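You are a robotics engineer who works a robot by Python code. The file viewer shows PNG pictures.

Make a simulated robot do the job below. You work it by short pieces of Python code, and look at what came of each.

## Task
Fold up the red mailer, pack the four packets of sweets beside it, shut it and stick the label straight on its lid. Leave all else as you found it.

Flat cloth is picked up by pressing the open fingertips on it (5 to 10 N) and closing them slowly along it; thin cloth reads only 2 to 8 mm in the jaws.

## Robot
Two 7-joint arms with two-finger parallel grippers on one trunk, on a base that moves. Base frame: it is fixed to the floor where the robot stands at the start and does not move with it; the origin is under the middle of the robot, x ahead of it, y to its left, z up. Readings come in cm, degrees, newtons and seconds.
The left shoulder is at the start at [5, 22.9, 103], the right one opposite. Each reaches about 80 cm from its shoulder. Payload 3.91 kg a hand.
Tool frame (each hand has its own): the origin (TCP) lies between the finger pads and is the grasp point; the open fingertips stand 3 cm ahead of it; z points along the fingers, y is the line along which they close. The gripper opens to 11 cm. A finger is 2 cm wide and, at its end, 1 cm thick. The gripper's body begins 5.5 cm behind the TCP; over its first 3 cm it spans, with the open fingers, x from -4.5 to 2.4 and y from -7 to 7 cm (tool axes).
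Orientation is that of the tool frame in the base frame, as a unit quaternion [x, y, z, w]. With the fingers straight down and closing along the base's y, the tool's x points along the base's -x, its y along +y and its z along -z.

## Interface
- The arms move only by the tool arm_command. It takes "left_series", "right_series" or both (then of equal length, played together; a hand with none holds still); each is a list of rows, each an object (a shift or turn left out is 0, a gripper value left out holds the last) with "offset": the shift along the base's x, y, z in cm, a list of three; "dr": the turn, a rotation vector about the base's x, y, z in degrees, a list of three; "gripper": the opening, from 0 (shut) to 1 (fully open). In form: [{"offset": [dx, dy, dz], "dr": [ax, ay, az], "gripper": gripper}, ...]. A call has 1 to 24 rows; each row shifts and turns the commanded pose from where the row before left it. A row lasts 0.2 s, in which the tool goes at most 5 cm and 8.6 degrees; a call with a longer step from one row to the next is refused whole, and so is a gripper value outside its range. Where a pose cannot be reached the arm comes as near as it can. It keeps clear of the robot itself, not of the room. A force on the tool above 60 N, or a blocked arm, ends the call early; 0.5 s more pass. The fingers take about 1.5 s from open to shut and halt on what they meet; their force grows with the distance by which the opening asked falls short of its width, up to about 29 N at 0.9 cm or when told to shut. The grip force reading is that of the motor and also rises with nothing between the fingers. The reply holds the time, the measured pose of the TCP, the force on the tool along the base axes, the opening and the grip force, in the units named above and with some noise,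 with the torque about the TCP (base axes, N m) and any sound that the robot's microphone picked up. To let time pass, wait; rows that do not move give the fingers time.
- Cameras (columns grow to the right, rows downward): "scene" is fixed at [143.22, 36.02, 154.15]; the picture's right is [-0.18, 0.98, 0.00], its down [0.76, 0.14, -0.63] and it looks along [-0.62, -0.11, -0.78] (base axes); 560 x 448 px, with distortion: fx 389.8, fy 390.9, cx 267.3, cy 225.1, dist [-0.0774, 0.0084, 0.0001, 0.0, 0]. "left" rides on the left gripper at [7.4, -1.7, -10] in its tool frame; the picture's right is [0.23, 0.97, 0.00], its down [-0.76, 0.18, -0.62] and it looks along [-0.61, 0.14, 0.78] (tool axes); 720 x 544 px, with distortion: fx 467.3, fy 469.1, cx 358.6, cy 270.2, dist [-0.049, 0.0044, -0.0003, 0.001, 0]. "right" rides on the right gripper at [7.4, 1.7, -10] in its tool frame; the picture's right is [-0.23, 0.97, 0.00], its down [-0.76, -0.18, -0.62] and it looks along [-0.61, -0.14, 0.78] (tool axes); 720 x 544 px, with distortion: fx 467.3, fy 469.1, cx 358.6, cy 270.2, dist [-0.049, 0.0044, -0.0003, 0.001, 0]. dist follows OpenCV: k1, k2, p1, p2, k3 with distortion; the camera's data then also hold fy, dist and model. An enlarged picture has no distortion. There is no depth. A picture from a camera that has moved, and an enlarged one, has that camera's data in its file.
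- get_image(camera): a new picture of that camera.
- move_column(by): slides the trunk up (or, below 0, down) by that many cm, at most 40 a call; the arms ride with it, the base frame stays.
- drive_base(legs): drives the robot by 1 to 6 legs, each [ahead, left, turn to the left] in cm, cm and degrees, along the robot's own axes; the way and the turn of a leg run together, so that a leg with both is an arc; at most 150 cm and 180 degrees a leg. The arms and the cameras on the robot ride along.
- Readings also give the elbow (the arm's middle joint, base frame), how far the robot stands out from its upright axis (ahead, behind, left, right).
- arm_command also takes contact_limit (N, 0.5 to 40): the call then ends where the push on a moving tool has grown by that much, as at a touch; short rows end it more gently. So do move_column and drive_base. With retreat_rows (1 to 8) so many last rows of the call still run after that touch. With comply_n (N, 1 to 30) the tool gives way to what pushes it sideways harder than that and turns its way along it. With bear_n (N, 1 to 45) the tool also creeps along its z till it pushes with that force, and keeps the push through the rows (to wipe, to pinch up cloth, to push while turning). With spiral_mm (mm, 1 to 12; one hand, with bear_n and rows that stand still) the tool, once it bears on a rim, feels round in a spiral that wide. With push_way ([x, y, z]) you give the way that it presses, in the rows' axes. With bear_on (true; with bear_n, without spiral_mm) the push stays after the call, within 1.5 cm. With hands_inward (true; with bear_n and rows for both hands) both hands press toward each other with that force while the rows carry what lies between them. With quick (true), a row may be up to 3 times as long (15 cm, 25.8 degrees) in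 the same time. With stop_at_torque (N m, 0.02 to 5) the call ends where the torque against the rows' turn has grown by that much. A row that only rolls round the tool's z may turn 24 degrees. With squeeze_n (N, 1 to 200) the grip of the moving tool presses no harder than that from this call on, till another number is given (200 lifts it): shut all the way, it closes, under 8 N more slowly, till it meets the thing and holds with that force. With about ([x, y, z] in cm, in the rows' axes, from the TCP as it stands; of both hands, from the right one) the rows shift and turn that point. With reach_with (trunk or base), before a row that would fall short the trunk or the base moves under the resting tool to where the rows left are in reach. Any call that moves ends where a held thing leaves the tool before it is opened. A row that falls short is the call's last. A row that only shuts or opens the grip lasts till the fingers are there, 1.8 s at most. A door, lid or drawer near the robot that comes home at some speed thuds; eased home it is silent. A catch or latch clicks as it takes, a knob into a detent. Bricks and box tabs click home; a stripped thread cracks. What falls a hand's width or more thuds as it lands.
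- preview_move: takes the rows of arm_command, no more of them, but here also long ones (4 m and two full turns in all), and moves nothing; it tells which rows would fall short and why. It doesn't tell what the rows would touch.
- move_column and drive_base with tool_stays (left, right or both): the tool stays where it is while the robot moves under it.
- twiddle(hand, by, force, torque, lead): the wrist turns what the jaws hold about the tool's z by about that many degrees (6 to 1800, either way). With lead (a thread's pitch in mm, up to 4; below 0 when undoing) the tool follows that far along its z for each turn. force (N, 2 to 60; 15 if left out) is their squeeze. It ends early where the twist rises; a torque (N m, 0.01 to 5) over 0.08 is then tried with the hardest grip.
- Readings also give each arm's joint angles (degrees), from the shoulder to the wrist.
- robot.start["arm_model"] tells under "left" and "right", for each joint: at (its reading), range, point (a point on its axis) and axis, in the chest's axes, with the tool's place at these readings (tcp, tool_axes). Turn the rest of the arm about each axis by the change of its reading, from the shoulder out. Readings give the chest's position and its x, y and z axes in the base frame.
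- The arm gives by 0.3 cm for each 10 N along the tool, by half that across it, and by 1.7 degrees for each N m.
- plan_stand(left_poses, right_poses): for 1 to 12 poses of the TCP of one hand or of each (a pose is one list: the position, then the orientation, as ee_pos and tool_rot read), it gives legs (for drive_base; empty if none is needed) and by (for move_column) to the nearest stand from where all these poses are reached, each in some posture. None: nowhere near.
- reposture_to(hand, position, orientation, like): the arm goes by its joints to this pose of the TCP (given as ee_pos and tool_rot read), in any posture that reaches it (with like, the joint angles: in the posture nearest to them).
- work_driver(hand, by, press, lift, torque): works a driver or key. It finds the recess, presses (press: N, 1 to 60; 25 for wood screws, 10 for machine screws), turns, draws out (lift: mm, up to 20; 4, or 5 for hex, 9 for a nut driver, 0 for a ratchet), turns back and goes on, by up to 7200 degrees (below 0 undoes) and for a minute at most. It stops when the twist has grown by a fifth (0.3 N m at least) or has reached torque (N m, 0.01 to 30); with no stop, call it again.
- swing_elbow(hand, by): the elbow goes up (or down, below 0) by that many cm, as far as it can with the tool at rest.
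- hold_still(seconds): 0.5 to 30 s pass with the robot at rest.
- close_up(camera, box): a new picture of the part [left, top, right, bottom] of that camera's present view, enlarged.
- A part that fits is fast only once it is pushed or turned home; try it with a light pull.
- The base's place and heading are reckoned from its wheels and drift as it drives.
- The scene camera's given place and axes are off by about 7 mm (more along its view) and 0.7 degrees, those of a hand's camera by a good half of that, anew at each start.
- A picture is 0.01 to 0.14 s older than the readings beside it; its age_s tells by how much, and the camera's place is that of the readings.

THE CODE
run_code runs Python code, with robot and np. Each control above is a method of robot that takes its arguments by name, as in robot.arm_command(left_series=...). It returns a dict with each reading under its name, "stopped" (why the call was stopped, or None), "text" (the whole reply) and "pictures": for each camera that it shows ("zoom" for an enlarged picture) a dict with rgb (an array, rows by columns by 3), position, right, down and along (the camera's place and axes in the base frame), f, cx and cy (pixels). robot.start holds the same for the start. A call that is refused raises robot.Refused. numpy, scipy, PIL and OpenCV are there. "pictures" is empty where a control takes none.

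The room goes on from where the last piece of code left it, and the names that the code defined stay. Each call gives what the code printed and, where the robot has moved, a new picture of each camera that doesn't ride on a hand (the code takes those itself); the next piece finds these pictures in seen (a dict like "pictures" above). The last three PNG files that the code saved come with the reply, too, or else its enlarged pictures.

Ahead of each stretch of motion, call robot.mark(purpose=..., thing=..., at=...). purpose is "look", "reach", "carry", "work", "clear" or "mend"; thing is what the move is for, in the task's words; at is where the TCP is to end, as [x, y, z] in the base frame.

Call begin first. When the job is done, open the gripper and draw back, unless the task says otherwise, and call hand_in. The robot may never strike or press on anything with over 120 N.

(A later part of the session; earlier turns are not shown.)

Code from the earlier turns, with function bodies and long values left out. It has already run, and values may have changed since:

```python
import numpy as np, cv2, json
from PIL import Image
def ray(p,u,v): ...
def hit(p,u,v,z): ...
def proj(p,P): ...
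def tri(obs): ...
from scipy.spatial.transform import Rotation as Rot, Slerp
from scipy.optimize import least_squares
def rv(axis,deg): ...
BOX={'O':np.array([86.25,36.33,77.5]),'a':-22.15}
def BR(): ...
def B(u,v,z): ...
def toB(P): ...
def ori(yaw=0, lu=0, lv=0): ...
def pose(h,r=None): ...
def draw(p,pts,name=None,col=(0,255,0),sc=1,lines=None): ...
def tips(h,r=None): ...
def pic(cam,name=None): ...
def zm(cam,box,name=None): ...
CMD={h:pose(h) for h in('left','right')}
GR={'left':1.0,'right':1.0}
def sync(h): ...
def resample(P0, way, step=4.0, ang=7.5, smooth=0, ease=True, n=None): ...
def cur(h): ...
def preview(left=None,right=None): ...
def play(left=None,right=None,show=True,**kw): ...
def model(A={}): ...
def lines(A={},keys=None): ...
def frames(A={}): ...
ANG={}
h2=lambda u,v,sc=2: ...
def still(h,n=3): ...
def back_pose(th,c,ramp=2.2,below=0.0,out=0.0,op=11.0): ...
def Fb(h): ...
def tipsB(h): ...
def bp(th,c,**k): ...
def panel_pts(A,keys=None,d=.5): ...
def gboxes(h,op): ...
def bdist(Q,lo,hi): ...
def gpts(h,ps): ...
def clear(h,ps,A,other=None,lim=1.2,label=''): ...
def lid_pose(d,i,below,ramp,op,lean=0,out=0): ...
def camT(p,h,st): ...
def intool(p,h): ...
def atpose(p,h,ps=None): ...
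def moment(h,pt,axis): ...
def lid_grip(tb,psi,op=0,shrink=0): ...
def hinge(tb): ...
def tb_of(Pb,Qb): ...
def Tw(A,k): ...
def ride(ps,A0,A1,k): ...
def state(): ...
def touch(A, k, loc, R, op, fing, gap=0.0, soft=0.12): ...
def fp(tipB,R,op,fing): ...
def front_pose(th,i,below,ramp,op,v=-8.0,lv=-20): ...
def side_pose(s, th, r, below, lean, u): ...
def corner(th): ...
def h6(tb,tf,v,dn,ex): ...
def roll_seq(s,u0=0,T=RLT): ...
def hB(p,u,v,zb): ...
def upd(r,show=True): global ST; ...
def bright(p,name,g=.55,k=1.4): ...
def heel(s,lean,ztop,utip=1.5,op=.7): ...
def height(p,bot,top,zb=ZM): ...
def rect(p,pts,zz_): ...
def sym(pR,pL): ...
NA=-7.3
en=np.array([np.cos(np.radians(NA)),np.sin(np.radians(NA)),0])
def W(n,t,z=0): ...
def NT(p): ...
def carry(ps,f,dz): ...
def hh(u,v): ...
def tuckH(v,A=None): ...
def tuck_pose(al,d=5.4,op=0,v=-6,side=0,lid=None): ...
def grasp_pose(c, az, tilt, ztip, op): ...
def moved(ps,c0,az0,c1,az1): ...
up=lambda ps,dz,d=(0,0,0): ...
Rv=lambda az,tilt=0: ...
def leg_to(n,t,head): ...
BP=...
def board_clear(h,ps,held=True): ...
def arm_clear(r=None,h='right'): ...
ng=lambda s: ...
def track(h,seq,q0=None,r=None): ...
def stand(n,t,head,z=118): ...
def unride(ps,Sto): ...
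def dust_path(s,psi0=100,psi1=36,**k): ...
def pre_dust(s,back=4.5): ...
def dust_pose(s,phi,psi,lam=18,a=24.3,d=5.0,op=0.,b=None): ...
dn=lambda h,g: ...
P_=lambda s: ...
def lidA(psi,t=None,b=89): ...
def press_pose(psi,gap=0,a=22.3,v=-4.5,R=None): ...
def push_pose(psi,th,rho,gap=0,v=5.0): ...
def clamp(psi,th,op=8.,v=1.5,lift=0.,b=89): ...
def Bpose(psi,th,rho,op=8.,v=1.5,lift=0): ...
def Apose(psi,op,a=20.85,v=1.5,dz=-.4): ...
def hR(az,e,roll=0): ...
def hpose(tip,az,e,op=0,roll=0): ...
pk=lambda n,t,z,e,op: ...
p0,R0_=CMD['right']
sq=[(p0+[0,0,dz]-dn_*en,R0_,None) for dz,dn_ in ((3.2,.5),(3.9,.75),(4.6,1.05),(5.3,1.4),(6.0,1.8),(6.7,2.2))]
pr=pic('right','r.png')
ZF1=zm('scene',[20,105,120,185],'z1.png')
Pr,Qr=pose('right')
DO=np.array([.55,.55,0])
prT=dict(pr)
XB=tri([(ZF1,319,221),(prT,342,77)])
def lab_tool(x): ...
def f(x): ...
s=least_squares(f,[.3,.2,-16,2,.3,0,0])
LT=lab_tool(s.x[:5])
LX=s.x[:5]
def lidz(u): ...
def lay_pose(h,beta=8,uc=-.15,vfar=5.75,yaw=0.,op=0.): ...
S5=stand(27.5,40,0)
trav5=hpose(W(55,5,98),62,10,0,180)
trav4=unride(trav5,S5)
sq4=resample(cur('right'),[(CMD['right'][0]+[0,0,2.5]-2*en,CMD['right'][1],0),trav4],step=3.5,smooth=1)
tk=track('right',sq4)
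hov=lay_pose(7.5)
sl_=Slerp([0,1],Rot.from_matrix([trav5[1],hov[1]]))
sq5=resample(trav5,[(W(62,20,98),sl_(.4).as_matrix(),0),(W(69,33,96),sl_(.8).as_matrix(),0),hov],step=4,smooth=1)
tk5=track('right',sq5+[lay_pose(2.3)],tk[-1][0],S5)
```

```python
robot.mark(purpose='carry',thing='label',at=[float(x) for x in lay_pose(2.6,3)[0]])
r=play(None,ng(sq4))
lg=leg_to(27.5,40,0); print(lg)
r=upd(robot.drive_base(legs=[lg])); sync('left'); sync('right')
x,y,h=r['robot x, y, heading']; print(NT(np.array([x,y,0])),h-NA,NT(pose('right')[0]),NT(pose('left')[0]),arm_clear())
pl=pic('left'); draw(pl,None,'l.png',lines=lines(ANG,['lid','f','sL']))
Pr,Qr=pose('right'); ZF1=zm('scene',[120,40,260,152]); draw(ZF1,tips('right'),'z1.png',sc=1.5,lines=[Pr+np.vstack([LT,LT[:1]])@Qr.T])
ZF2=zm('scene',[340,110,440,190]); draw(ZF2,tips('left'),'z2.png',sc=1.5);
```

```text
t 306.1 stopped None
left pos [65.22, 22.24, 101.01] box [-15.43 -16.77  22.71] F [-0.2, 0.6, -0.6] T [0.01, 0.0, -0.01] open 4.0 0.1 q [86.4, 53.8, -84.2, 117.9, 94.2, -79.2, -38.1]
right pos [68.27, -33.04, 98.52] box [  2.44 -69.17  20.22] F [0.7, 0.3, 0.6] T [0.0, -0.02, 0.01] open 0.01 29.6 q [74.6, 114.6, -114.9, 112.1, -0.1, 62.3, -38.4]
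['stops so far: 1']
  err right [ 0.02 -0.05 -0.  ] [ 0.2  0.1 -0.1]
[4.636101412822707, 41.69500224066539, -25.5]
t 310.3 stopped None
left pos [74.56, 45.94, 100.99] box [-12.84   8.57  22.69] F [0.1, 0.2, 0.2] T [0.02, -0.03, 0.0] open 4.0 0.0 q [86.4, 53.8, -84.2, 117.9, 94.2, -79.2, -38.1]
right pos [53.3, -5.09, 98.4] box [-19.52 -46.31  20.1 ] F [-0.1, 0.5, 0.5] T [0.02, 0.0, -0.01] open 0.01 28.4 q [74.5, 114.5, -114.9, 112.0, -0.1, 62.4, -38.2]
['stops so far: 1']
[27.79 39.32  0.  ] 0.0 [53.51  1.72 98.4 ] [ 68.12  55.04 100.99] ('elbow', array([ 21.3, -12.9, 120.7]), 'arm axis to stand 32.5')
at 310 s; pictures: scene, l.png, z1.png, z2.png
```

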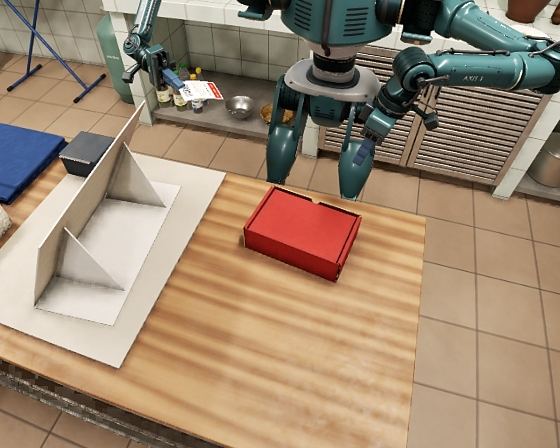

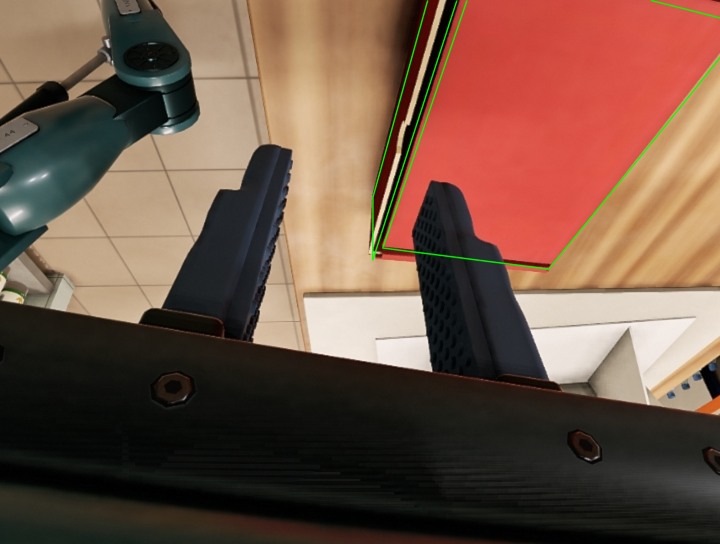

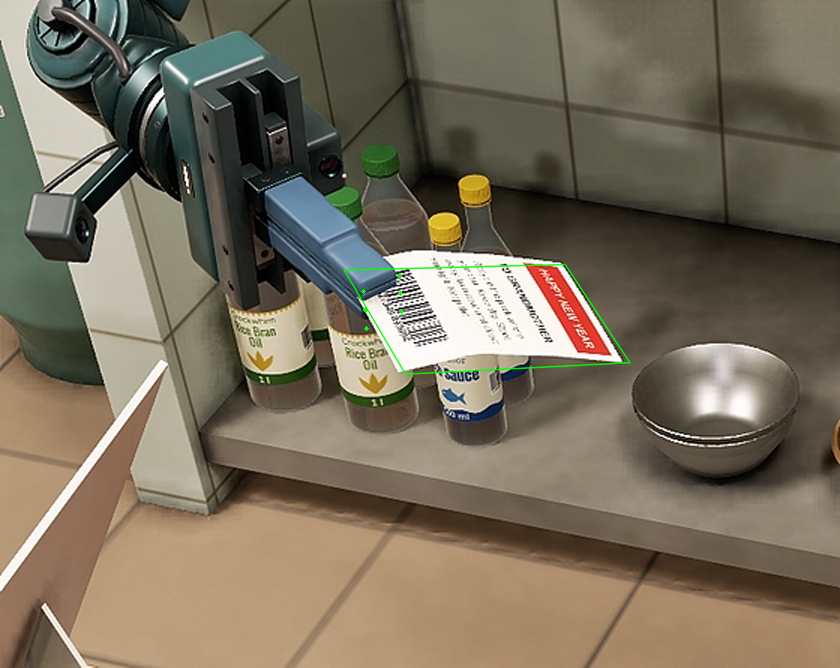

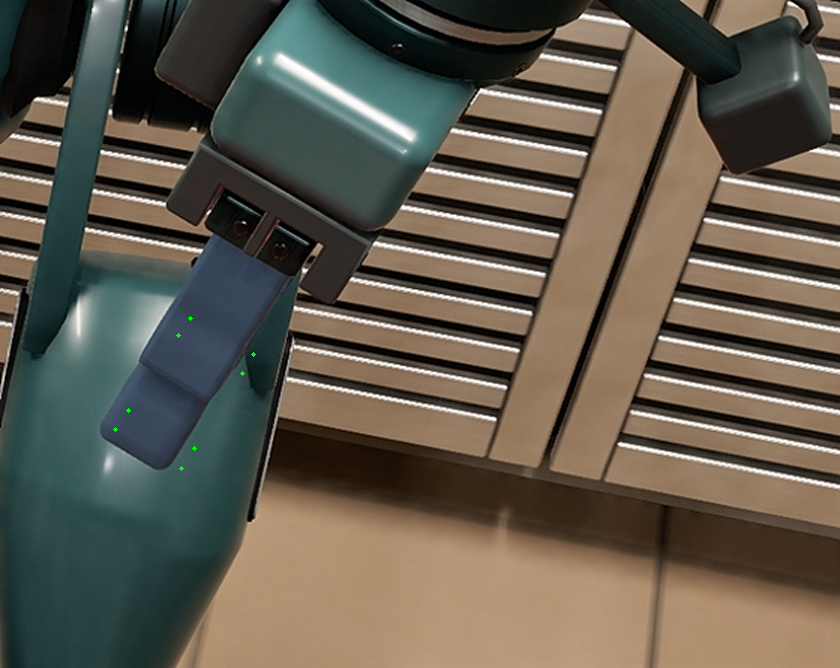

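```python
DO=np.array([-.08,.40,0]); BOX['O']=BOX['O']+DO; BP=BP+DO; DRIFT=np.zeros(3)
def szm(box,name=None):
    p=zm('scene',box,name); p=dict(p); p['position']=p['position']+DO; return p
eu=BR()[:,0]; ev=BR()[:,1]
hov=lay_pose(5.5,3)
c0=cur('right'); sl_=Slerp([0,1],Rot.from_matrix([c0[1],hov[1]]))
sq5=resample(c0,[(W(63,19,98),sl_(.4).as_matrix(),0),(W(70,33,95.5),sl_(.8).as_matrix(),0),hov],step=4,smooth=1)
RW=ori(-90,-2.5,14)
def wipe_pose(v,h=0,op=2.6,u=-.15): return (B(u,v,lidz(u)+h)-RW@np.array([1,0,3.]),RW,op/11)
hovL=wipe_pose(11,7)
sL=resample(cur('left'),[(B(-5,12,20.5),ori(-90,-3,14),.3),hovL],n=len(sq5),smooth=1)
tk=track('right',sq5); print([o[2] for o in tk],tk[-1])
for a_,b_ in list(zip(sL,sq5))[-5:]: clear('right',b_,ANG,a_,lim=1.5,label=str(toB(b_[0]).round(1))+' label zmin %.1f'%min(toB(b_[0]+b_[1]@q)[2] for q in LT))
t=preview(sL+[hovL]*3,sq5+[lay_pose(2.6,3),lay_pose(2.6,3,yaw=3),lay_pose(2.6,3,yaw=-3)])['text']
```

```text
[30.7, 28.9, 27.1, 25.6, 24.6, 24.4, 23.9, 21.5, 18.4, 15.6, 13.8, 14.0, 14.9] (array([  60.,   14., -115.,   99.,  143.,   93., -161.]), array([ 58.8,  10.9, 102.5]), 14.9, np.float64(0.0))
[ -8.6 -16.3  17.7] label zmin 14.3 zmin 10.5 
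[ -7.4 -12.9  16.6] label zmin 13.4 zmin 9.4 
[-6.1 -9.8 15. ] label zmin 11.9 zmin 7.7 
[-5.  -7.1 13.4] label zmin 10.3 zmin 5.9 
[-4.2 -5.2 12.2] label zmin 9.2 zmin 4.7 body/f 1.00
preview: every row is in reach
at 310 s; pictures: scene
```

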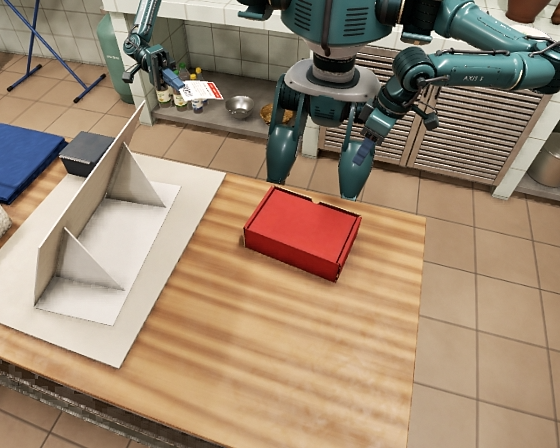

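```python
hov=lay_pose(6.3,3)
sq5=resample(c0,[(W(63,19,98),sl_(.4).as_matrix(),0),(W(70,33,96),sl_(.8).as_matrix(),0),hov],step=3.6,ang=6.5,smooth=1)
sL=resample(cur('left'),[(B(-5,12,20.5),ori(-90,-3,14),.3),hovL],n=len(sq5),smooth=1)
r=play(sL,ng(sq5)); print(arm_clear())
Pr,Qr=pose('right'); LW=Pr+np.vstack([LT,LT[:1]])@Qr.T
Zs=szm([245,170,365,266]); draw(Zs,None,'z1.png',sc=2,lines=[LW]+lines(ANG,['lid']))
pl=pic('left'); draw(pl,None,'l.png',lines=[LW]+lines(ANG,['lid']))
```

```text
t 313.9 stopped None
left pos [87.27, 45.03, 95.43] box [-0.17 10.76 17.13] F [0.1, 0.1, -0.6] T [0.01, 0.03, 0.0] open 2.59 0.0 q [81.4, 38.7, -85.2, 83.2, 93.5, -78.4, -54.6]
right pos [79.06, 30.79, 91.31] box [-4.23 -5.17 13.01] F [-0.2, 0.7, 0.4] T [0.01, -0.04, 0.01] open 0.01 29.0 q [57.9, 14.9, -110.6, 100.6, 140.6, 91.0, -164.4]
['stops so far: 1']
  err left [0.11 0.01 0.06] [-0.1  0.1  0. ]
  err right [-0.05  0.01 -0.03] [ 0.2  0.1 -0.1]
('elbow', array([ 57.9,  10. , 101.5]), 'arm axis to stand 15.6')
at 314 s; pictures: scene, z1.png, l.png
```

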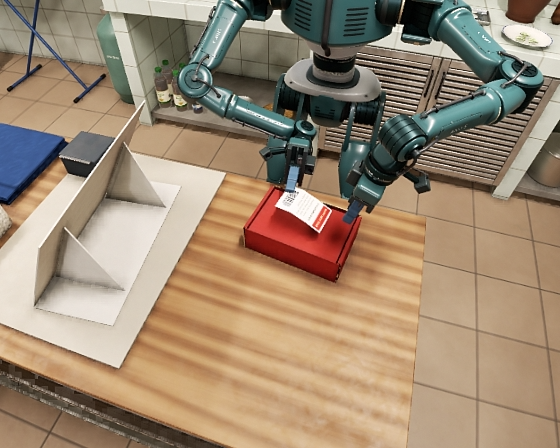

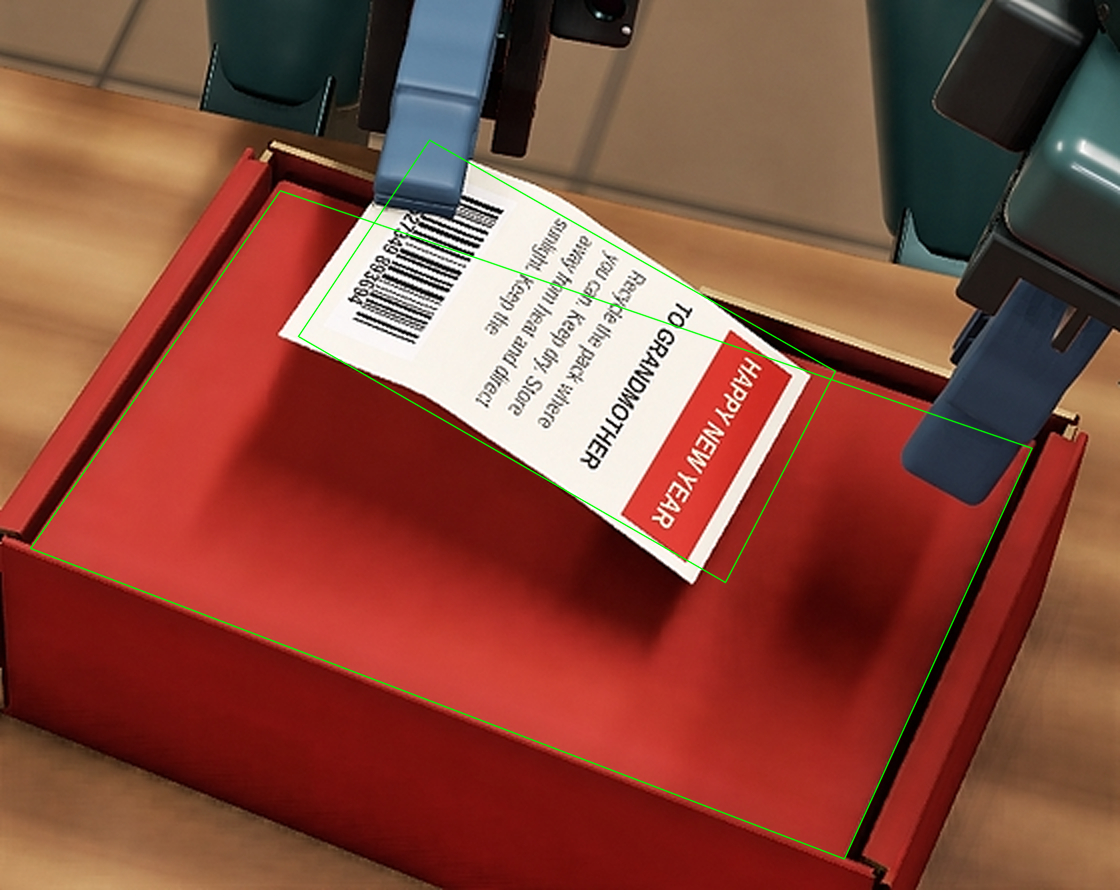

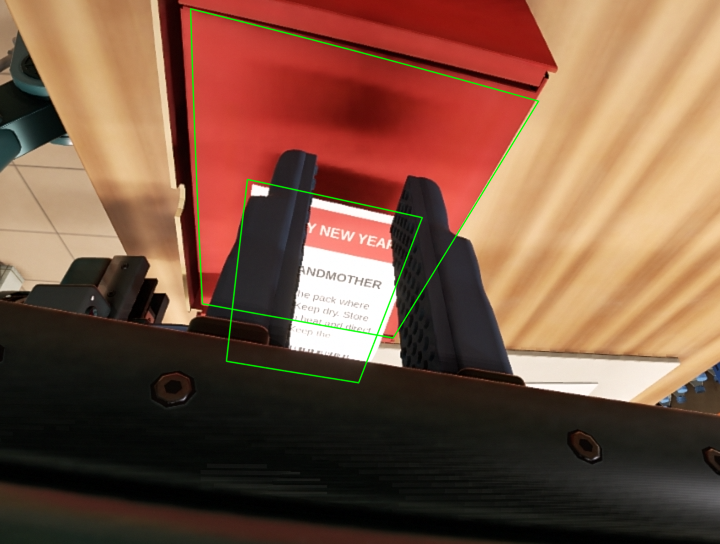

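```python
def on_plane(p,uv,h):
    # point h above the (sloping) lid plane
    X=hit(p,*uv,BOX['O'][2]+7+h)
    for _ in range(4): X=hit(p,*uv,BOX['O'][2]+lidz(toB(X)[0])+h)
    return toB(X)
def edge(p,a,b,h,name):
    P,Q=on_plane(p,a,h),on_plane(p,b,h); d=Q-P; print(name,P.round(2),Q.round(2),'len %.2f'%np.linalg.norm(d),'yaw %.2f'%np.degrees(np.arctan2(d[1],d[0])))
for h_ in (2.6,3.2): edge(Zs,hh(811,375),hh(694,583),h_,'far %.1f'%h_)
edge(Zs,hh(378,200),hh(279,334),6.3,'near')
edge(Zs,hh(1033,447),hh(851,858),0,'lid left'); edge(Zs,hh(283,181),hh(33,545),0,'lid right')
edge(Zs,hh(283,181),hh(1033,447),0,'lid front')
Zl=zm('left',[230,160,430,310],'z1.png')
edge(pl,(250,183),(392,214),3.0,'far, left cam'); edge(pl,(189,9),(535,100),0,'lid left, left cam')
print(tri([(Zs,*hh(811,375)),(pl,250,183)]),toB(tri([(Zs,*hh(811,375)),(pl,250,183)])[0]))
```

```text
far 2.6 [-4.08  5.21  9.34] [3.59 5.04 9.68] len 7.67 yaw -1.24
far 3.2 [-3.51  5.33  9.97] [ 4.08  5.16 10.31] len 7.60 yaw -1.24
near [-1.44 -5.42 13.16] [ 3.78 -5.62 13.39] len 5.23 yaw -2.12
lid left [-6.67 10.55  6.63] [ 7.61 10.66  7.26] len 14.29 yaw 0.47
lid right [ -6.99 -10.47   6.62] [  7.58 -10.37   7.26] len 14.58 yaw 0.38
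lid front [ -6.99 -10.47   6.62] [-6.67 10.55  6.63] len 21.02 yaw 89.12
far, left cam [-3.76  5.39  9.76] [ 2.53  5.38 10.04] len 6.29 yaw -0.07
lid left, left cam [-6.85 10.6   6.62] [ 7.22 10.63  7.25] len 14.09 yaw 0.12
(array([82.31, 40.73, 87.96]), [0.013518248295177287, 0.013518248295158056]) [-3.78  5.28  9.66]
at 314 s; pictures: z1.png
```

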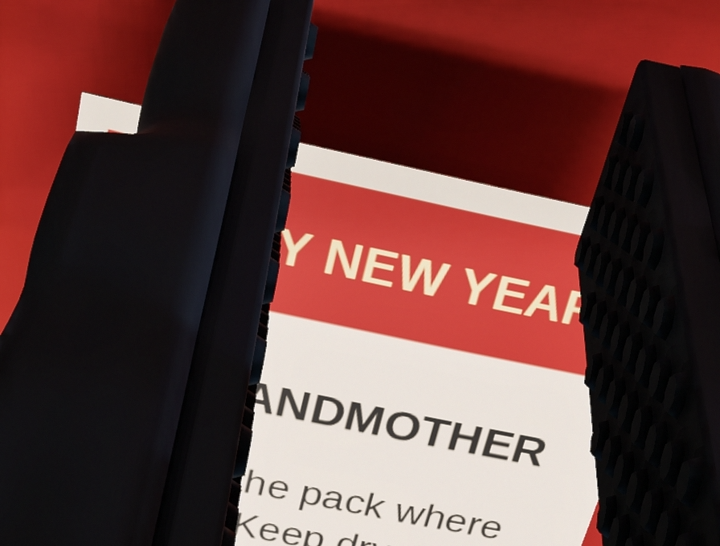

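```python
def pln(p,a,b): 
    n=np.cross(ray(p,*a)[1],ray(p,*b)[1]); return n/np.linalg.norm(n)
def dirB(n1,n2):
    d=BR().T@np.cross(n1,n2); d=d/np.linalg.norm(d)*np.sign(d[0]); return 'yaw %.2f slope %.2f'%(np.degrees(np.arctan2(d[1],d[0])),np.degrees(np.arcsin(d[2])))
print('label',dirB(pln(Zs,hh(811,375),hh(694,583)),pln(Zl,(81,93),(590,208))))
print('lid left',dirB(pln(Zs,hh(1033,447),hh(851,858)),pln(pl,(189,9),(535,100))))
print('hand w',(BR().T@Qr@(LT[1]-LT[0])/7.63).round(3))
```

```text
label yaw -1.42 slope 1.74
lid left yaw 0.56 slope 3.42
hand w [ 1.   -0.    0.04]
at 314 s; pictures: none, as the robot has not moved
```

```python
LK=dict(beta=3,uc=0.05,vfar=6.15,yaw=1.5)
sq=[lay_pose(h_,**LK) for h_ in (5.7,4.8,4.0,3.4,3.0,2.7)]
robot.mark(purpose='carry',thing='label',at=[float(x) for x in sq[-1][0]])
sL=resample(cur('left'),[wipe_pose(7.5,4.0,u=0)],n=6)
r=play(sL,ng(sq))
Zs=szm([245,170,365,266]); Image.fromarray(cv2.resize(Zs['rgb'],None,fx=2,fy=2,interpolation=cv2.INTER_CUBIC)).save('z1.png')
pl=pic('left','l.png'); pr=pic('right','r.png')
```

```text
t 315.4 stopped None
left pos [86.42, 41.82, 92.32] box [-0.12  7.44 14.02] F [0.2, -0.6, -0.8] T [0.0, 0.0, 0.0] open 2.59 0.1 q [79.3, 34.3, -87.9, 82.4, 91.3, -74.1, -51.3]
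right pos [79.39, 31.08, 87.8] box [-3.99 -4.8   9.5 ] F [0.5, 0.4, -1.0] T [-0.01, 0.0, 0.0] open 0.01 29.1 q [55.1, 13.7, -112.3, 93.9, 137.6, 87.5, -159.7]
['stops so far: 1']
  err left [ 0.01  0.19 -0.05] [-0.1  0.2 -0.1]
  err right [-0.02  0.08  0.05] [ 0.3  0.1 -0. ]
at 315 s; pictures: scene, z1.png, l.png, r.png
```

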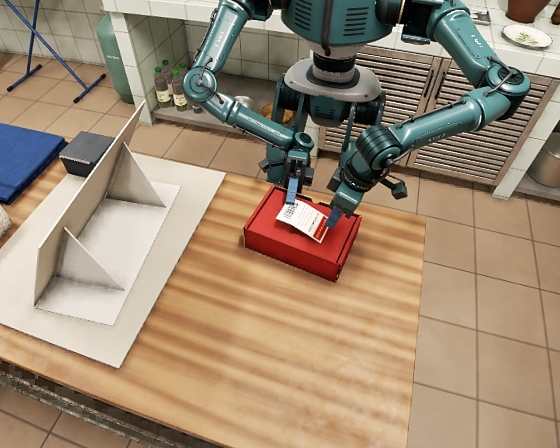

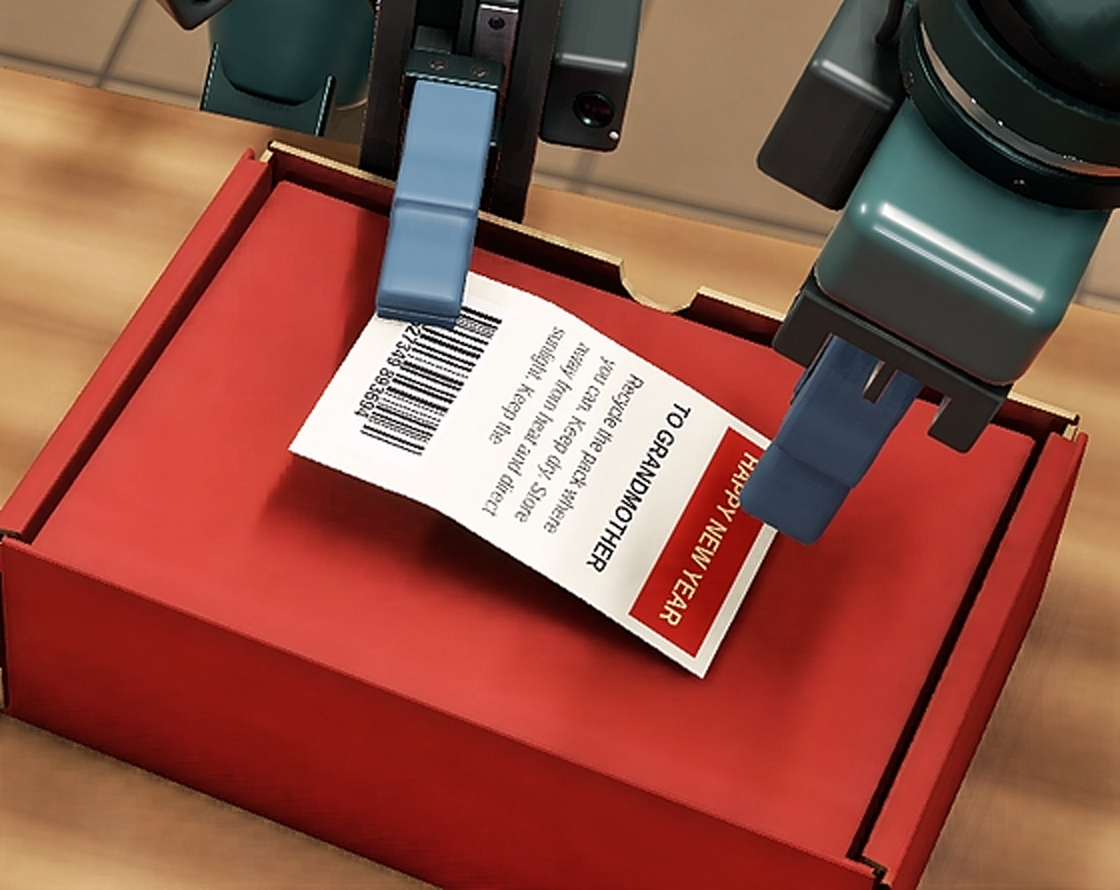

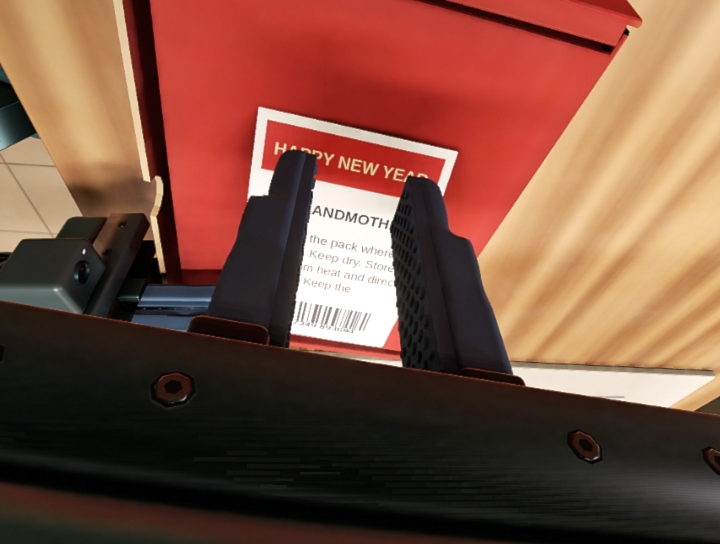

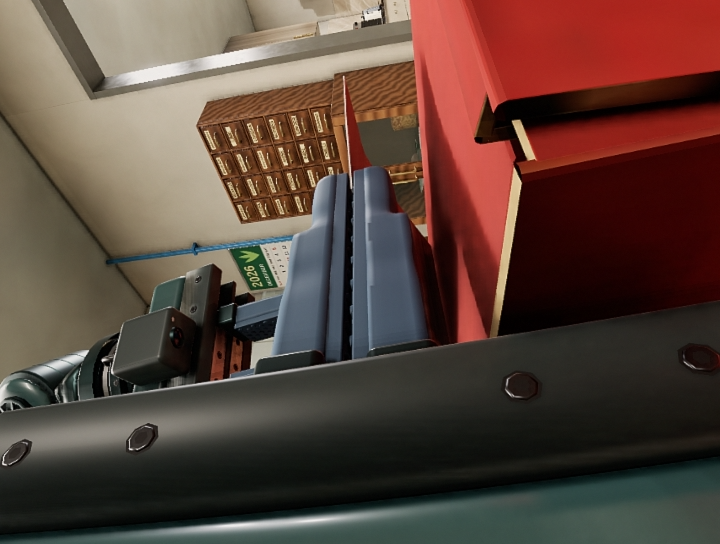

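```python
edge(pl,(258,107),(458,151),0.03,'far, left cam'); edge(pl,(400,0),(614,52),0,'lid left edge, left cam'); edge(Zs,hh(778,532),hh(705,678),0.03,'far, scene')
edge(pl,(153,0),(181,268),0,'lid front, left cam')
P,Q=on_plane(pl,(258,107),0),on_plane(pl,(458,151),0); d=Q-P; yw=np.degrees(np.arctan2(d[1],d[0]))
if abs(yw)<1.3:
    vf=(P[1]+Q[1])/2; uc=(P[0]+Q[0])/2; print(vf,uc)
    robot.mark(purpose='work',thing='label',at=[float(x) for x in wipe_pose(vf-.9,0,u=uc)[0]])
    r=play(ng([wipe_pose(vf+.3,2.4,u=uc),wipe_pose(vf-.7,1.2,u=uc),wipe_pose(vf-.9,.6,u=uc)]),None,show=False)
    r=play(ng([wipe_pose(vf-.9,h_,u=uc) for h_ in (.2,-.2,-.6,-.9)]),None,contact_limit=8)
    Zs=szm([245,170,365,266]); Image.fromarray(cv2.resize(Zs['rgb'],None,fx=2,fy=2,interpolation=cv2.INTER_CUBIC)).save('z1.png')
    pl=pic('left','l.png')
```

```text
far, left cam [-3.6   5.84  6.79] [3.99 6.05 7.13] len 7.60 yaw 1.58
lid left edge, left cam [ 0.23 10.65  6.93] [ 7.14 11.01  7.24] len 6.93 yaw 3.03
far, scene [-1.02  5.78  6.91] [4.16 5.82 7.14] len 5.18 yaw 0.40
lid front, left cam [-7.07  8.75  6.62] [-6.98 -5.16  6.62] len 13.92 yaw -89.60
at 315 s; pictures: none, as the robot has not moved
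```

```python
import inspect
s=szm([245,170,365,266],'s.png'); l=pic('left','l.png'); r_=pic('right','r.png')
print(toB(pose('left')[0]),toB(pose('right')[0]),GR)
print(RW, BR().T@RW)
print(BR().T@pose('right')[1])
```

```text
[-0.12  7.44 14.02] [-3.99 -4.8   9.5 ] {'left': 0.23636363636363636, 'right': 0.0}
[[ 0.26  0.96 -0.02]
 [ 0.93 -0.26 -0.24]
 [-0.24  0.04 -0.97]] [[-0.    1.    0.04]
 [ 0.97  0.01 -0.24]
 [-0.24  0.04 -0.97]]
[[ 0.3   0.04  0.95]
 [-0.95 -0.05  0.3 ]
 [ 0.06 -1.    0.03]]
at 315 s; pictures: s.png, l.png, r.png
```

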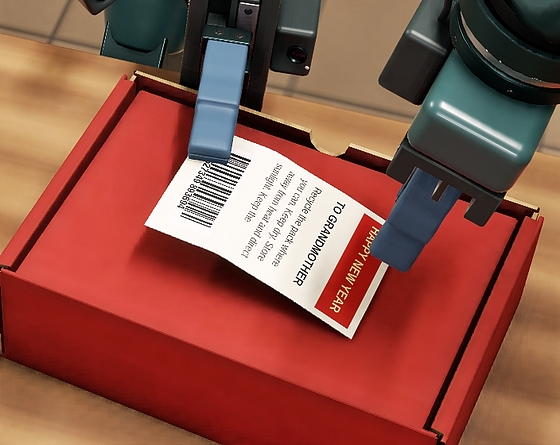

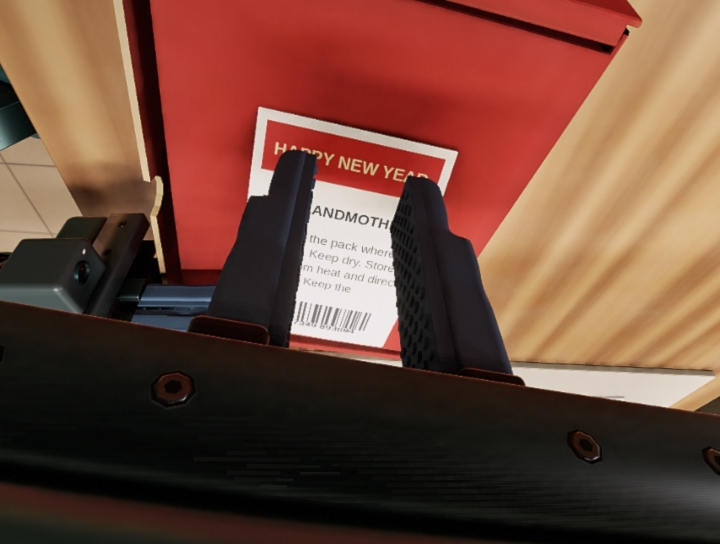

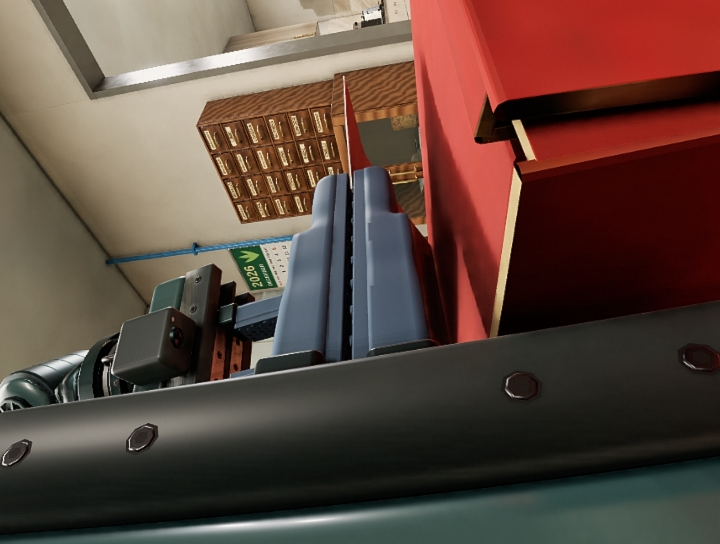

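```python
robot.mark(purpose='work',thing='label',at=[float(x) for x in wipe_pose(5.0,-.3,u=.2)[0]])
r=play(ng([wipe_pose(6.2,2.4,u=.2),wipe_pose(5.2,1.2,u=.2),wipe_pose(5.0,.6,u=.2)]))
r=play(ng([wipe_pose(5.0,h,u=.2) for h in (.2,-.2,-.6,-.9)]),contact_limit=7)
print(r['text'])
print(toB(pose('left')[0]), toB(pose('left')[0]+pose('left')[1]@np.array([1,0,3.])), lidz(.2))
s=szm([245,170,365,266],'s.png'); l=pic('left','l.png'); r_=pic('right','r.png')
```

```text
t 316.5 stopped None
left pos [85.94, 39.25, 88.94] box [ 0.11  4.84 10.64] F [-0.1, 0.4, 0.8] T [0.02, -0.03, 0.0] open 2.59 0.1 q [76.1, 30.3, -88.9, 79.6, 88.5, -71.0, -50.0]
right pos [79.4, 31.06, 87.82] box [-3.97 -4.81  9.52] F [0.4, -0.2, 0.7] T [-0.02, 0.05, -0.04] open 0.01 28.8 q [55.1, 13.7, -112.3, 93.9, 137.6, 87.5, -159.8]
['stops so far: 1']
  err left [ 0.04  0.08 -0.04] [-0.2  0.1 -0.1]
NEW 317.8 {'stopped in row 4 (left hand)': "the force on the tool changed by as much as was asked; the commanded pose now lies on the row's line, as far along as the tool got"}
t 317.8 stopped stopped in row 4 (left hand): the force on the tool changed by as much as was asked; the commanded pose now lies on the row's line, as far along as the tool got
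left pos [86.05, 39.28, 88.45] box [ 0.21  4.9  10.15] F [-0.5, -0.5, 0.8] T [-0.02, 0.01, -0.03] open 2.59 0.2 q [75.5, 30.0, -88.8, 79.4, 88.2, -70.7, -50.1]
right pos [79.42, 31.13, 87.79] box [-3.97 -4.74  9.49] F [0.8, 0.2, -0.5] T [0.0, 0.07, -0.05] open 0.01 29.0 q [55.0, 13.6, -112.2, 93.7, 137.7, 87.4, -159.8]
['stops so far: 1', "stopped in row 4 (left hand): the force on the tool changed by as much as was asked; the commanded pose now lies on the row's line, as far along as the tool got"]
time_s: 317.8
left_ee_pos: [86.05, 39.28, 88.45]
left_tool_rot: [0.789, 0.602, -0.085, 0.09]
left_force: [-0.5, -0.5, 0.8]
left_ft_torque: [-0.02, 0.01, -0.03]
left_opening: 2.59
left_finger_force: 0.2
left_joint angles: [75.5, 30.0, -88.8, 79.4, 88.2, -70.7, -50.1]
left_elbow: [68.72, 67.87, 111.59]
right_ee_pos: [79.42, 31.13, 87.79]
right_tool_rot: [0.514, -0.472, 0.514, -0.499]
right_force: [0.8, 0.2, -0.5]
right_ft_torque: [0.0, 0.07, -0.05]
right_opening: 0.01
right_finger_force: 29.0
right_joint angles: [55.0, 13.6, -112.2, 93.7, 137.7, 87.4, -159.8]
right_elbow: [58.15, 3.53, 100.54]
left joints allow a turn about the tool's z of: [120.0, -220.0]
trunk travel left (down, up): [-40.5, 9.8]
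robot x, y, heading: [32.57, 35.49, -7.3]
stands out: [58.5, 29.5, 43.0, 34.7]
chest position: [32.47, 35.52, 118.58]
chest axes: [[0.9915, -0.13, 0.0001], [0.13, 0.9915, 0.0], [-0.0001, 0.0, 1.0]]
stops so far: 1
stopped in row 4 (left hand): the force on the tool changed by as much as was asked; the commanded pose now lies on the row's line, as far along as the tool got
[ 0.21  4.9  10.15] [0.33 5.14 7.  ] 6.933105241204866
at 318 s; pictures: scene, s.png, l.png, r.png
```

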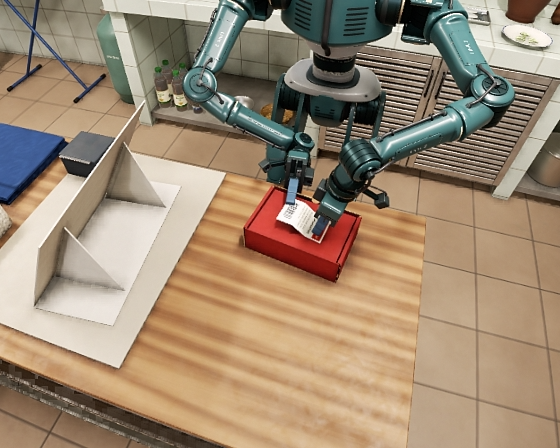

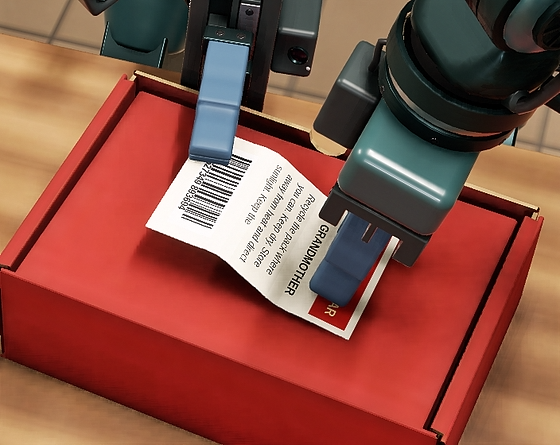

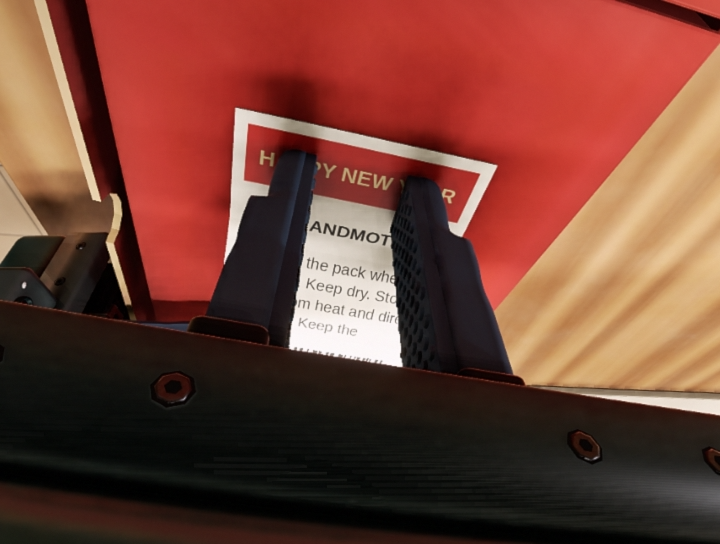

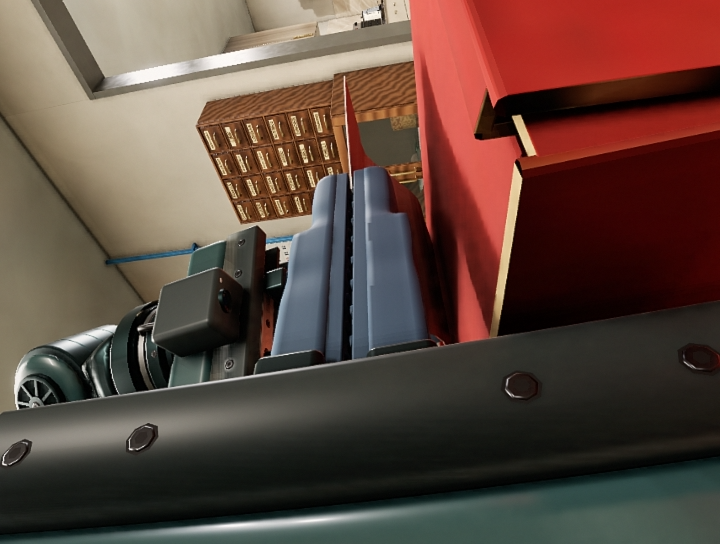

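```python
P,Q,_=cur('left')
r=play([(P,Q,None)]*4,bear_n=6,bear_on=True,push_way=[0,0,-1])
print(r['text'][-400:])
print(toB(pose('left')[0]+pose('left')[1]@np.array([1,0,3.])))
s=szm([245,170,365,266],'s.png'); l=pic('left','l.png')
# plan for right
P,Q,_=cur('right')
a=(P+np.array([0,0,.55]),Q,1.3/11)
b=(P+np.array([0,0,.55])-Q[:,2]*2.0,Q,1.3/11)
c=(P+np.array([0,0,.55])-Q[:,2]*4.5,Q,1.3/11)
for ps in (a,b,c): print(toB(ps[0])); clear('right',ps,ANG,other=cur('left'))
print(track('right',[a,b,c]))
```

```text
NEW 318.8 {'left_still pressing with': 6}
t 318.8 stopped None
left pos [85.91, 39.16, 88.53] box [ 0.11  4.74 10.23] F [-1.0, 0.1, 5.2] T [0.02, 0.08, -0.01] open 2.61 0.9 q [75.4, 29.9, -88.8, 79.1, 88.2, -70.7, -50.2]
right pos [79.53, 31.1, 87.79] box [-3.86 -4.74  9.49] F [2.8, 2.9, -1.1] T [-0.03, 0.03, -0.06] open 0.01 29.4 q [55.0, 13.5, -112.2, 93.6, 137.8, 87.4, -159.8]
['stops so far: 1']
112.2, 93.6, 137.8, 87.4, -159.8]
right_elbow: [58.15, 3.53, 100.54]
left joints allow a turn about the tool's z of: [120.0, -220.0]
trunk travel left (down, up): [-40.5, 9.8]
robot x, y, heading: [32.57, 35.49, -7.3]
stands out: [58.5, 29.5, 43.0, 34.6]
chest position: [32.45, 35.53, 118.59]
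chest axes: [[0.9915, -0.1299, 0.0003], [0.1299, 0.9915, -0.0001], [-0.0003, 0.0002, 1.0]]
stops so far: 1
[0.23 4.97 7.08]
[-3.97 -4.88 10.  ]
 zmin 2.4 F+/f 0.56; F+/t 1.17; body/f 0.81
[-5.88 -5.48  9.94]
 zmin 2.4 F+/f 0.56; F+/t 1.17
[-8.26 -6.22  9.87]
 zmin 2.3 f+/f 1.16; F+/f 0.65
[(array([  55.,   14., -112.,   95.,  138.,   88., -160.]), array([ 57.4,  10.7, 100.6]), 16.5, np.float64(0.0)), (array([  54.,   15., -113.,   98.,  136.,   91., -162.]), array([ 57. ,  10.3, 100.2]), 16.9, np.float64(0.0)), (array([  53.,   15., -115.,  101.,  135.,   94., -163.]), array([56.4, 10. , 99.6]), 17.4, np.float64(0.0))]
at 319 s; pictures: scene, s.png, l.png
```

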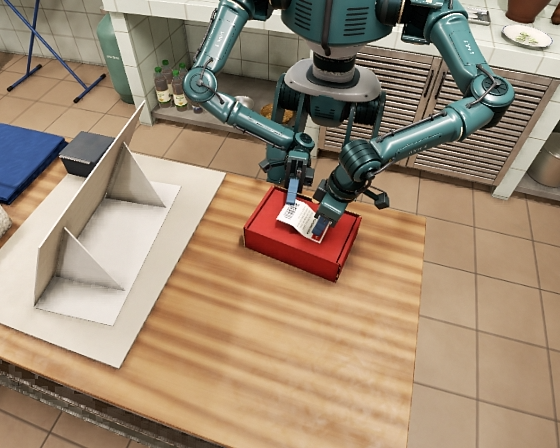

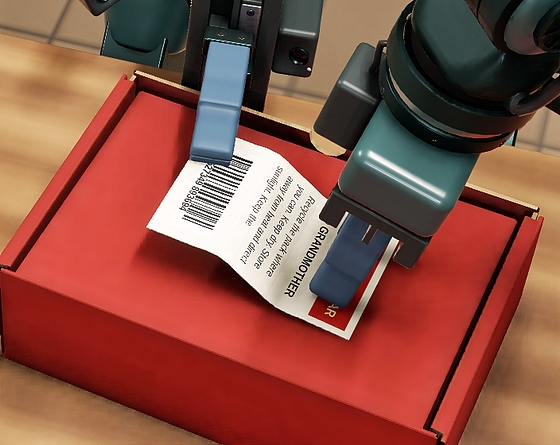

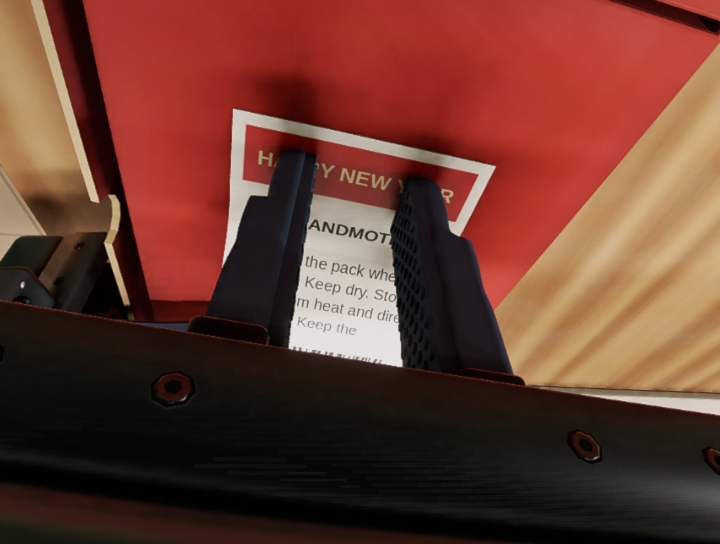

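```python
PP=panel_pts(ANG)
for k,P_ in PP.items():
    b_=np.array([toB(x) for x in P_]); print(k,b_.min(0).round(2),b_.max(0).round(2))
print(gboxes('right',7))
print(robot.start['arm_model']['right'])
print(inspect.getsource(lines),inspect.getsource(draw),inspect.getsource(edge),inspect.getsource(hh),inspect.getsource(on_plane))
```

```text
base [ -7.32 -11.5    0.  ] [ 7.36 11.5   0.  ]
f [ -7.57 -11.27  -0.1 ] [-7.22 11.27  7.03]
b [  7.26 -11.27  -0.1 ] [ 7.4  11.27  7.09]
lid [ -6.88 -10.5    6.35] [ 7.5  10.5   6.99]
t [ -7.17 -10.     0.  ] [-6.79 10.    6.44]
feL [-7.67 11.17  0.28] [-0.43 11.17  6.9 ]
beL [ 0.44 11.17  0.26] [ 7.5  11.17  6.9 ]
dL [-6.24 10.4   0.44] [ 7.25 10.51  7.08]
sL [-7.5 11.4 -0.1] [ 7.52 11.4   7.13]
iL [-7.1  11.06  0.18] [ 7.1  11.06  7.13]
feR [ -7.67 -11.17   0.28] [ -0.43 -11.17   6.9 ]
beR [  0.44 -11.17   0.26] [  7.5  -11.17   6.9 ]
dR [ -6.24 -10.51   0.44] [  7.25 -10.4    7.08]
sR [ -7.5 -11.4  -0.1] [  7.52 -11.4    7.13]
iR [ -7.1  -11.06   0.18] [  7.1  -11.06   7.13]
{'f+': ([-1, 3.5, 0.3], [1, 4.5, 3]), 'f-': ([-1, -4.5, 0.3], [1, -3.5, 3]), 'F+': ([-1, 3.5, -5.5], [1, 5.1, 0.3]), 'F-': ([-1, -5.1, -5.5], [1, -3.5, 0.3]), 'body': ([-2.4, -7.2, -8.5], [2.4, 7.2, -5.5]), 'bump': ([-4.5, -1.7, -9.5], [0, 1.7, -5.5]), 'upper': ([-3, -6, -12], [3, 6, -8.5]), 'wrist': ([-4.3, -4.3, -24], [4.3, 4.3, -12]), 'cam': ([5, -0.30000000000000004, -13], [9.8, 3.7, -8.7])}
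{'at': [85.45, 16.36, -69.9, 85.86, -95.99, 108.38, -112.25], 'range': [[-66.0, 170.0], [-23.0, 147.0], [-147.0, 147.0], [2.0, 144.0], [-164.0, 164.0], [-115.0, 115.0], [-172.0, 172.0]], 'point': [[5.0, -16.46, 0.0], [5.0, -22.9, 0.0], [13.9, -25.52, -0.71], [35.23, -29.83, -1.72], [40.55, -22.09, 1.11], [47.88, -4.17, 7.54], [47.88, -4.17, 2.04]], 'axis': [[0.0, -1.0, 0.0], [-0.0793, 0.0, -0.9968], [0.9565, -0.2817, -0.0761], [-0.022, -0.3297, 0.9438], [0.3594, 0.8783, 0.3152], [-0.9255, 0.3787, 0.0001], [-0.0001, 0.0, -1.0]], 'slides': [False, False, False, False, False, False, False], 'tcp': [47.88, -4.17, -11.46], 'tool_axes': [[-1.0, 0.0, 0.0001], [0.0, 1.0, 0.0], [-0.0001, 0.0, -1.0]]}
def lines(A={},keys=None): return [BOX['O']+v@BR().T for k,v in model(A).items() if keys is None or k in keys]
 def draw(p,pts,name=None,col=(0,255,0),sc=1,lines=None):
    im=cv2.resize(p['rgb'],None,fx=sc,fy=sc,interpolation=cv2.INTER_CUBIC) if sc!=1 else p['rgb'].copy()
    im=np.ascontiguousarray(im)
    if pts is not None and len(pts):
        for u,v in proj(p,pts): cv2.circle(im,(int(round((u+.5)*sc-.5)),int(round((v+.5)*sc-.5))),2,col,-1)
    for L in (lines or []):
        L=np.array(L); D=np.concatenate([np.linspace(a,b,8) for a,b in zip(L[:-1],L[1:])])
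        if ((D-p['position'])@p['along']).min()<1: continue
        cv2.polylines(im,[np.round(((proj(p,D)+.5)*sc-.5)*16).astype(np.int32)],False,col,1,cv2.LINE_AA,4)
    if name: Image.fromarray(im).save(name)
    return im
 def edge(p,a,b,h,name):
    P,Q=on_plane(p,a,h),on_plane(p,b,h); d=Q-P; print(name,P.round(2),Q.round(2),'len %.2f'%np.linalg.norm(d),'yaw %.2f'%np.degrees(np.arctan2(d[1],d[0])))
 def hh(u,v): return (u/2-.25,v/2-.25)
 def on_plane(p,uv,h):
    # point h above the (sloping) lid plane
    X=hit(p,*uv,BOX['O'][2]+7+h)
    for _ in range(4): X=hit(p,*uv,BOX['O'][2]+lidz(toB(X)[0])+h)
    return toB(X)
at 319 s; pictures: none, as the robot has not moved
```

```python
s=szm([235,165,375,290])
draw(s,None,'s.png',sc=2,lines=lines(ANG,['sR','sL','b','f','lid']))
P,Q,_=cur('right')
def stop_pose(gap=.15,op=6.5,utip=-.8,ztip=4.6):
    # corner of the lower fingertip that faces the wall
    return (B(utip,-11.55-gap,ztip)-Q@np.array([-1,op/2+.5,3.]),Q,op/11)
sp=stop_pose(); print(toB(sp[0]))
clear('right',sp,ANG,other=wipe_pose(-5.6,0,u=.2))
clear('left',wipe_pose(-5.6,0,u=.2),ANG,other=sp)
a=(P+np.array([0,0,.5]),Q,1.3/11)
b=(P+np.array([0,0,.7])-Q[:,2]*4.0,Q,1.3/11)
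c=(B(-7.6,-11.5,10.3),Q,1.6/11)
d=(B(-6.0,-15.0,9.6),Q,4.0/11)
e=stop_pose(gap=1.0)
sq=resample(a,[b,c,d,e],step=3.0,smooth=1)
for ps in sq: clear('right',ps,ANG,other=cur('left'),label=str(toB(ps[0]).round(1))+' %.1f'%(ps[2]*11),lim=.9)
for x in track('right',sq+[sp]): print(x)
for x in track('left',[wipe_pose(v,0,u=.2) for v in (5,2,-2,-5.6)]): print(x)
```

```text
[ -3.54 -13.36   8.32]
 zmin 0.7 f+/feR 0.54; f+/sR 0.31; f+/iR 0.65; F+/sR 1.13
 zmin 6.8 f+/lid 0.42; f-/lid 0.46
[-5.6 -5.4 10. ] 1.3 zmin 2.4 F+/f 0.59
[-7.1 -6.6 10.1] 1.3 zmin 2.5 F+/f 0.72
[-7.7 -8.8 10.2] 1.5 zmin 2.6 F+/f 0.78
[ -7.3 -11.5  10.1] 1.6 zmin 2.6 F+/f 0.65; F+/feR 0.79; F+/sR 0.58; F+/iR 0.58
[ -6.3 -13.5   9.7] 3.3 zmin 2.1 f+/feR 0.69; f+/sR 0.44; f+/iR 0.76
[ -4.8 -14.3   9. ] 5.3 zmin 1.4 
[ -3.5 -14.2   8.3] 6.5 zmin 0.7 
(array([  55.,   15., -113.,   98.,  137.,   90., -161.]), array([ 57. ,  10.4, 100.3]), 16.8, np.float64(0.0))
(array([  54.,   16., -114.,  101.,  135.,   93., -162.]), array([ 56.6,   9.5, 100.1]), 16.9, np.float64(0.0))
(array([  54.,   20., -116.,  105.,  134.,   94., -162.]), array([ 56.3,   7.5, 100.5]), 16.7, np.float64(0.0))
(array([  55.,   25., -117.,  108.,  132.,   93., -160.]), array([ 55.9,   5.2, 101.3]), 16.7, np.float64(0.0))
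(array([  56.,   28., -118.,  108.,  131.,   91., -158.]), array([ 55.5,   3.5, 102. ]), 16.9, np.float64(0.0))
(array([  56.,   29., -118.,  106.,  131.,   89., -155.]), array([ 55.4,   3. , 102.3]), 17.0, np.float64(0.0))
(array([  57.,   28., -118.,  103.,  132.,   87., -153.]), array([ 55.6,   3.3, 102.3]), 16.8, np.float64(0.0))
(array([  56.,   27., -117.,  102.,  132.,   87., -154.]), array([ 55.8,   4. , 102.1]), 16.6, np.float64(0.0))
(array([ 75.,  30., -89.,  80.,  88., -70., -50.]), array([ 59.6,  76. , 111.6]), 48.4, np.float64(0.0))
(array([ 76.,  26., -89.,  79.,  87., -70., -46.]), array([ 60.5,  74.2, 111.4]), 45.5, np.float64(0.0))
(array([ 76.,  21., -90.,  78.,  86., -70., -42.]), array([ 61.4,  71.5, 111.2]), 41.6, np.float64(0.0))
(array([ 76.,  16., -90.,  75.,  85., -70., -39.]), array([ 62.1,  68.8, 111.1]), 38.1, np.float64(0.0))
at 319 s; pictures: s.png
```

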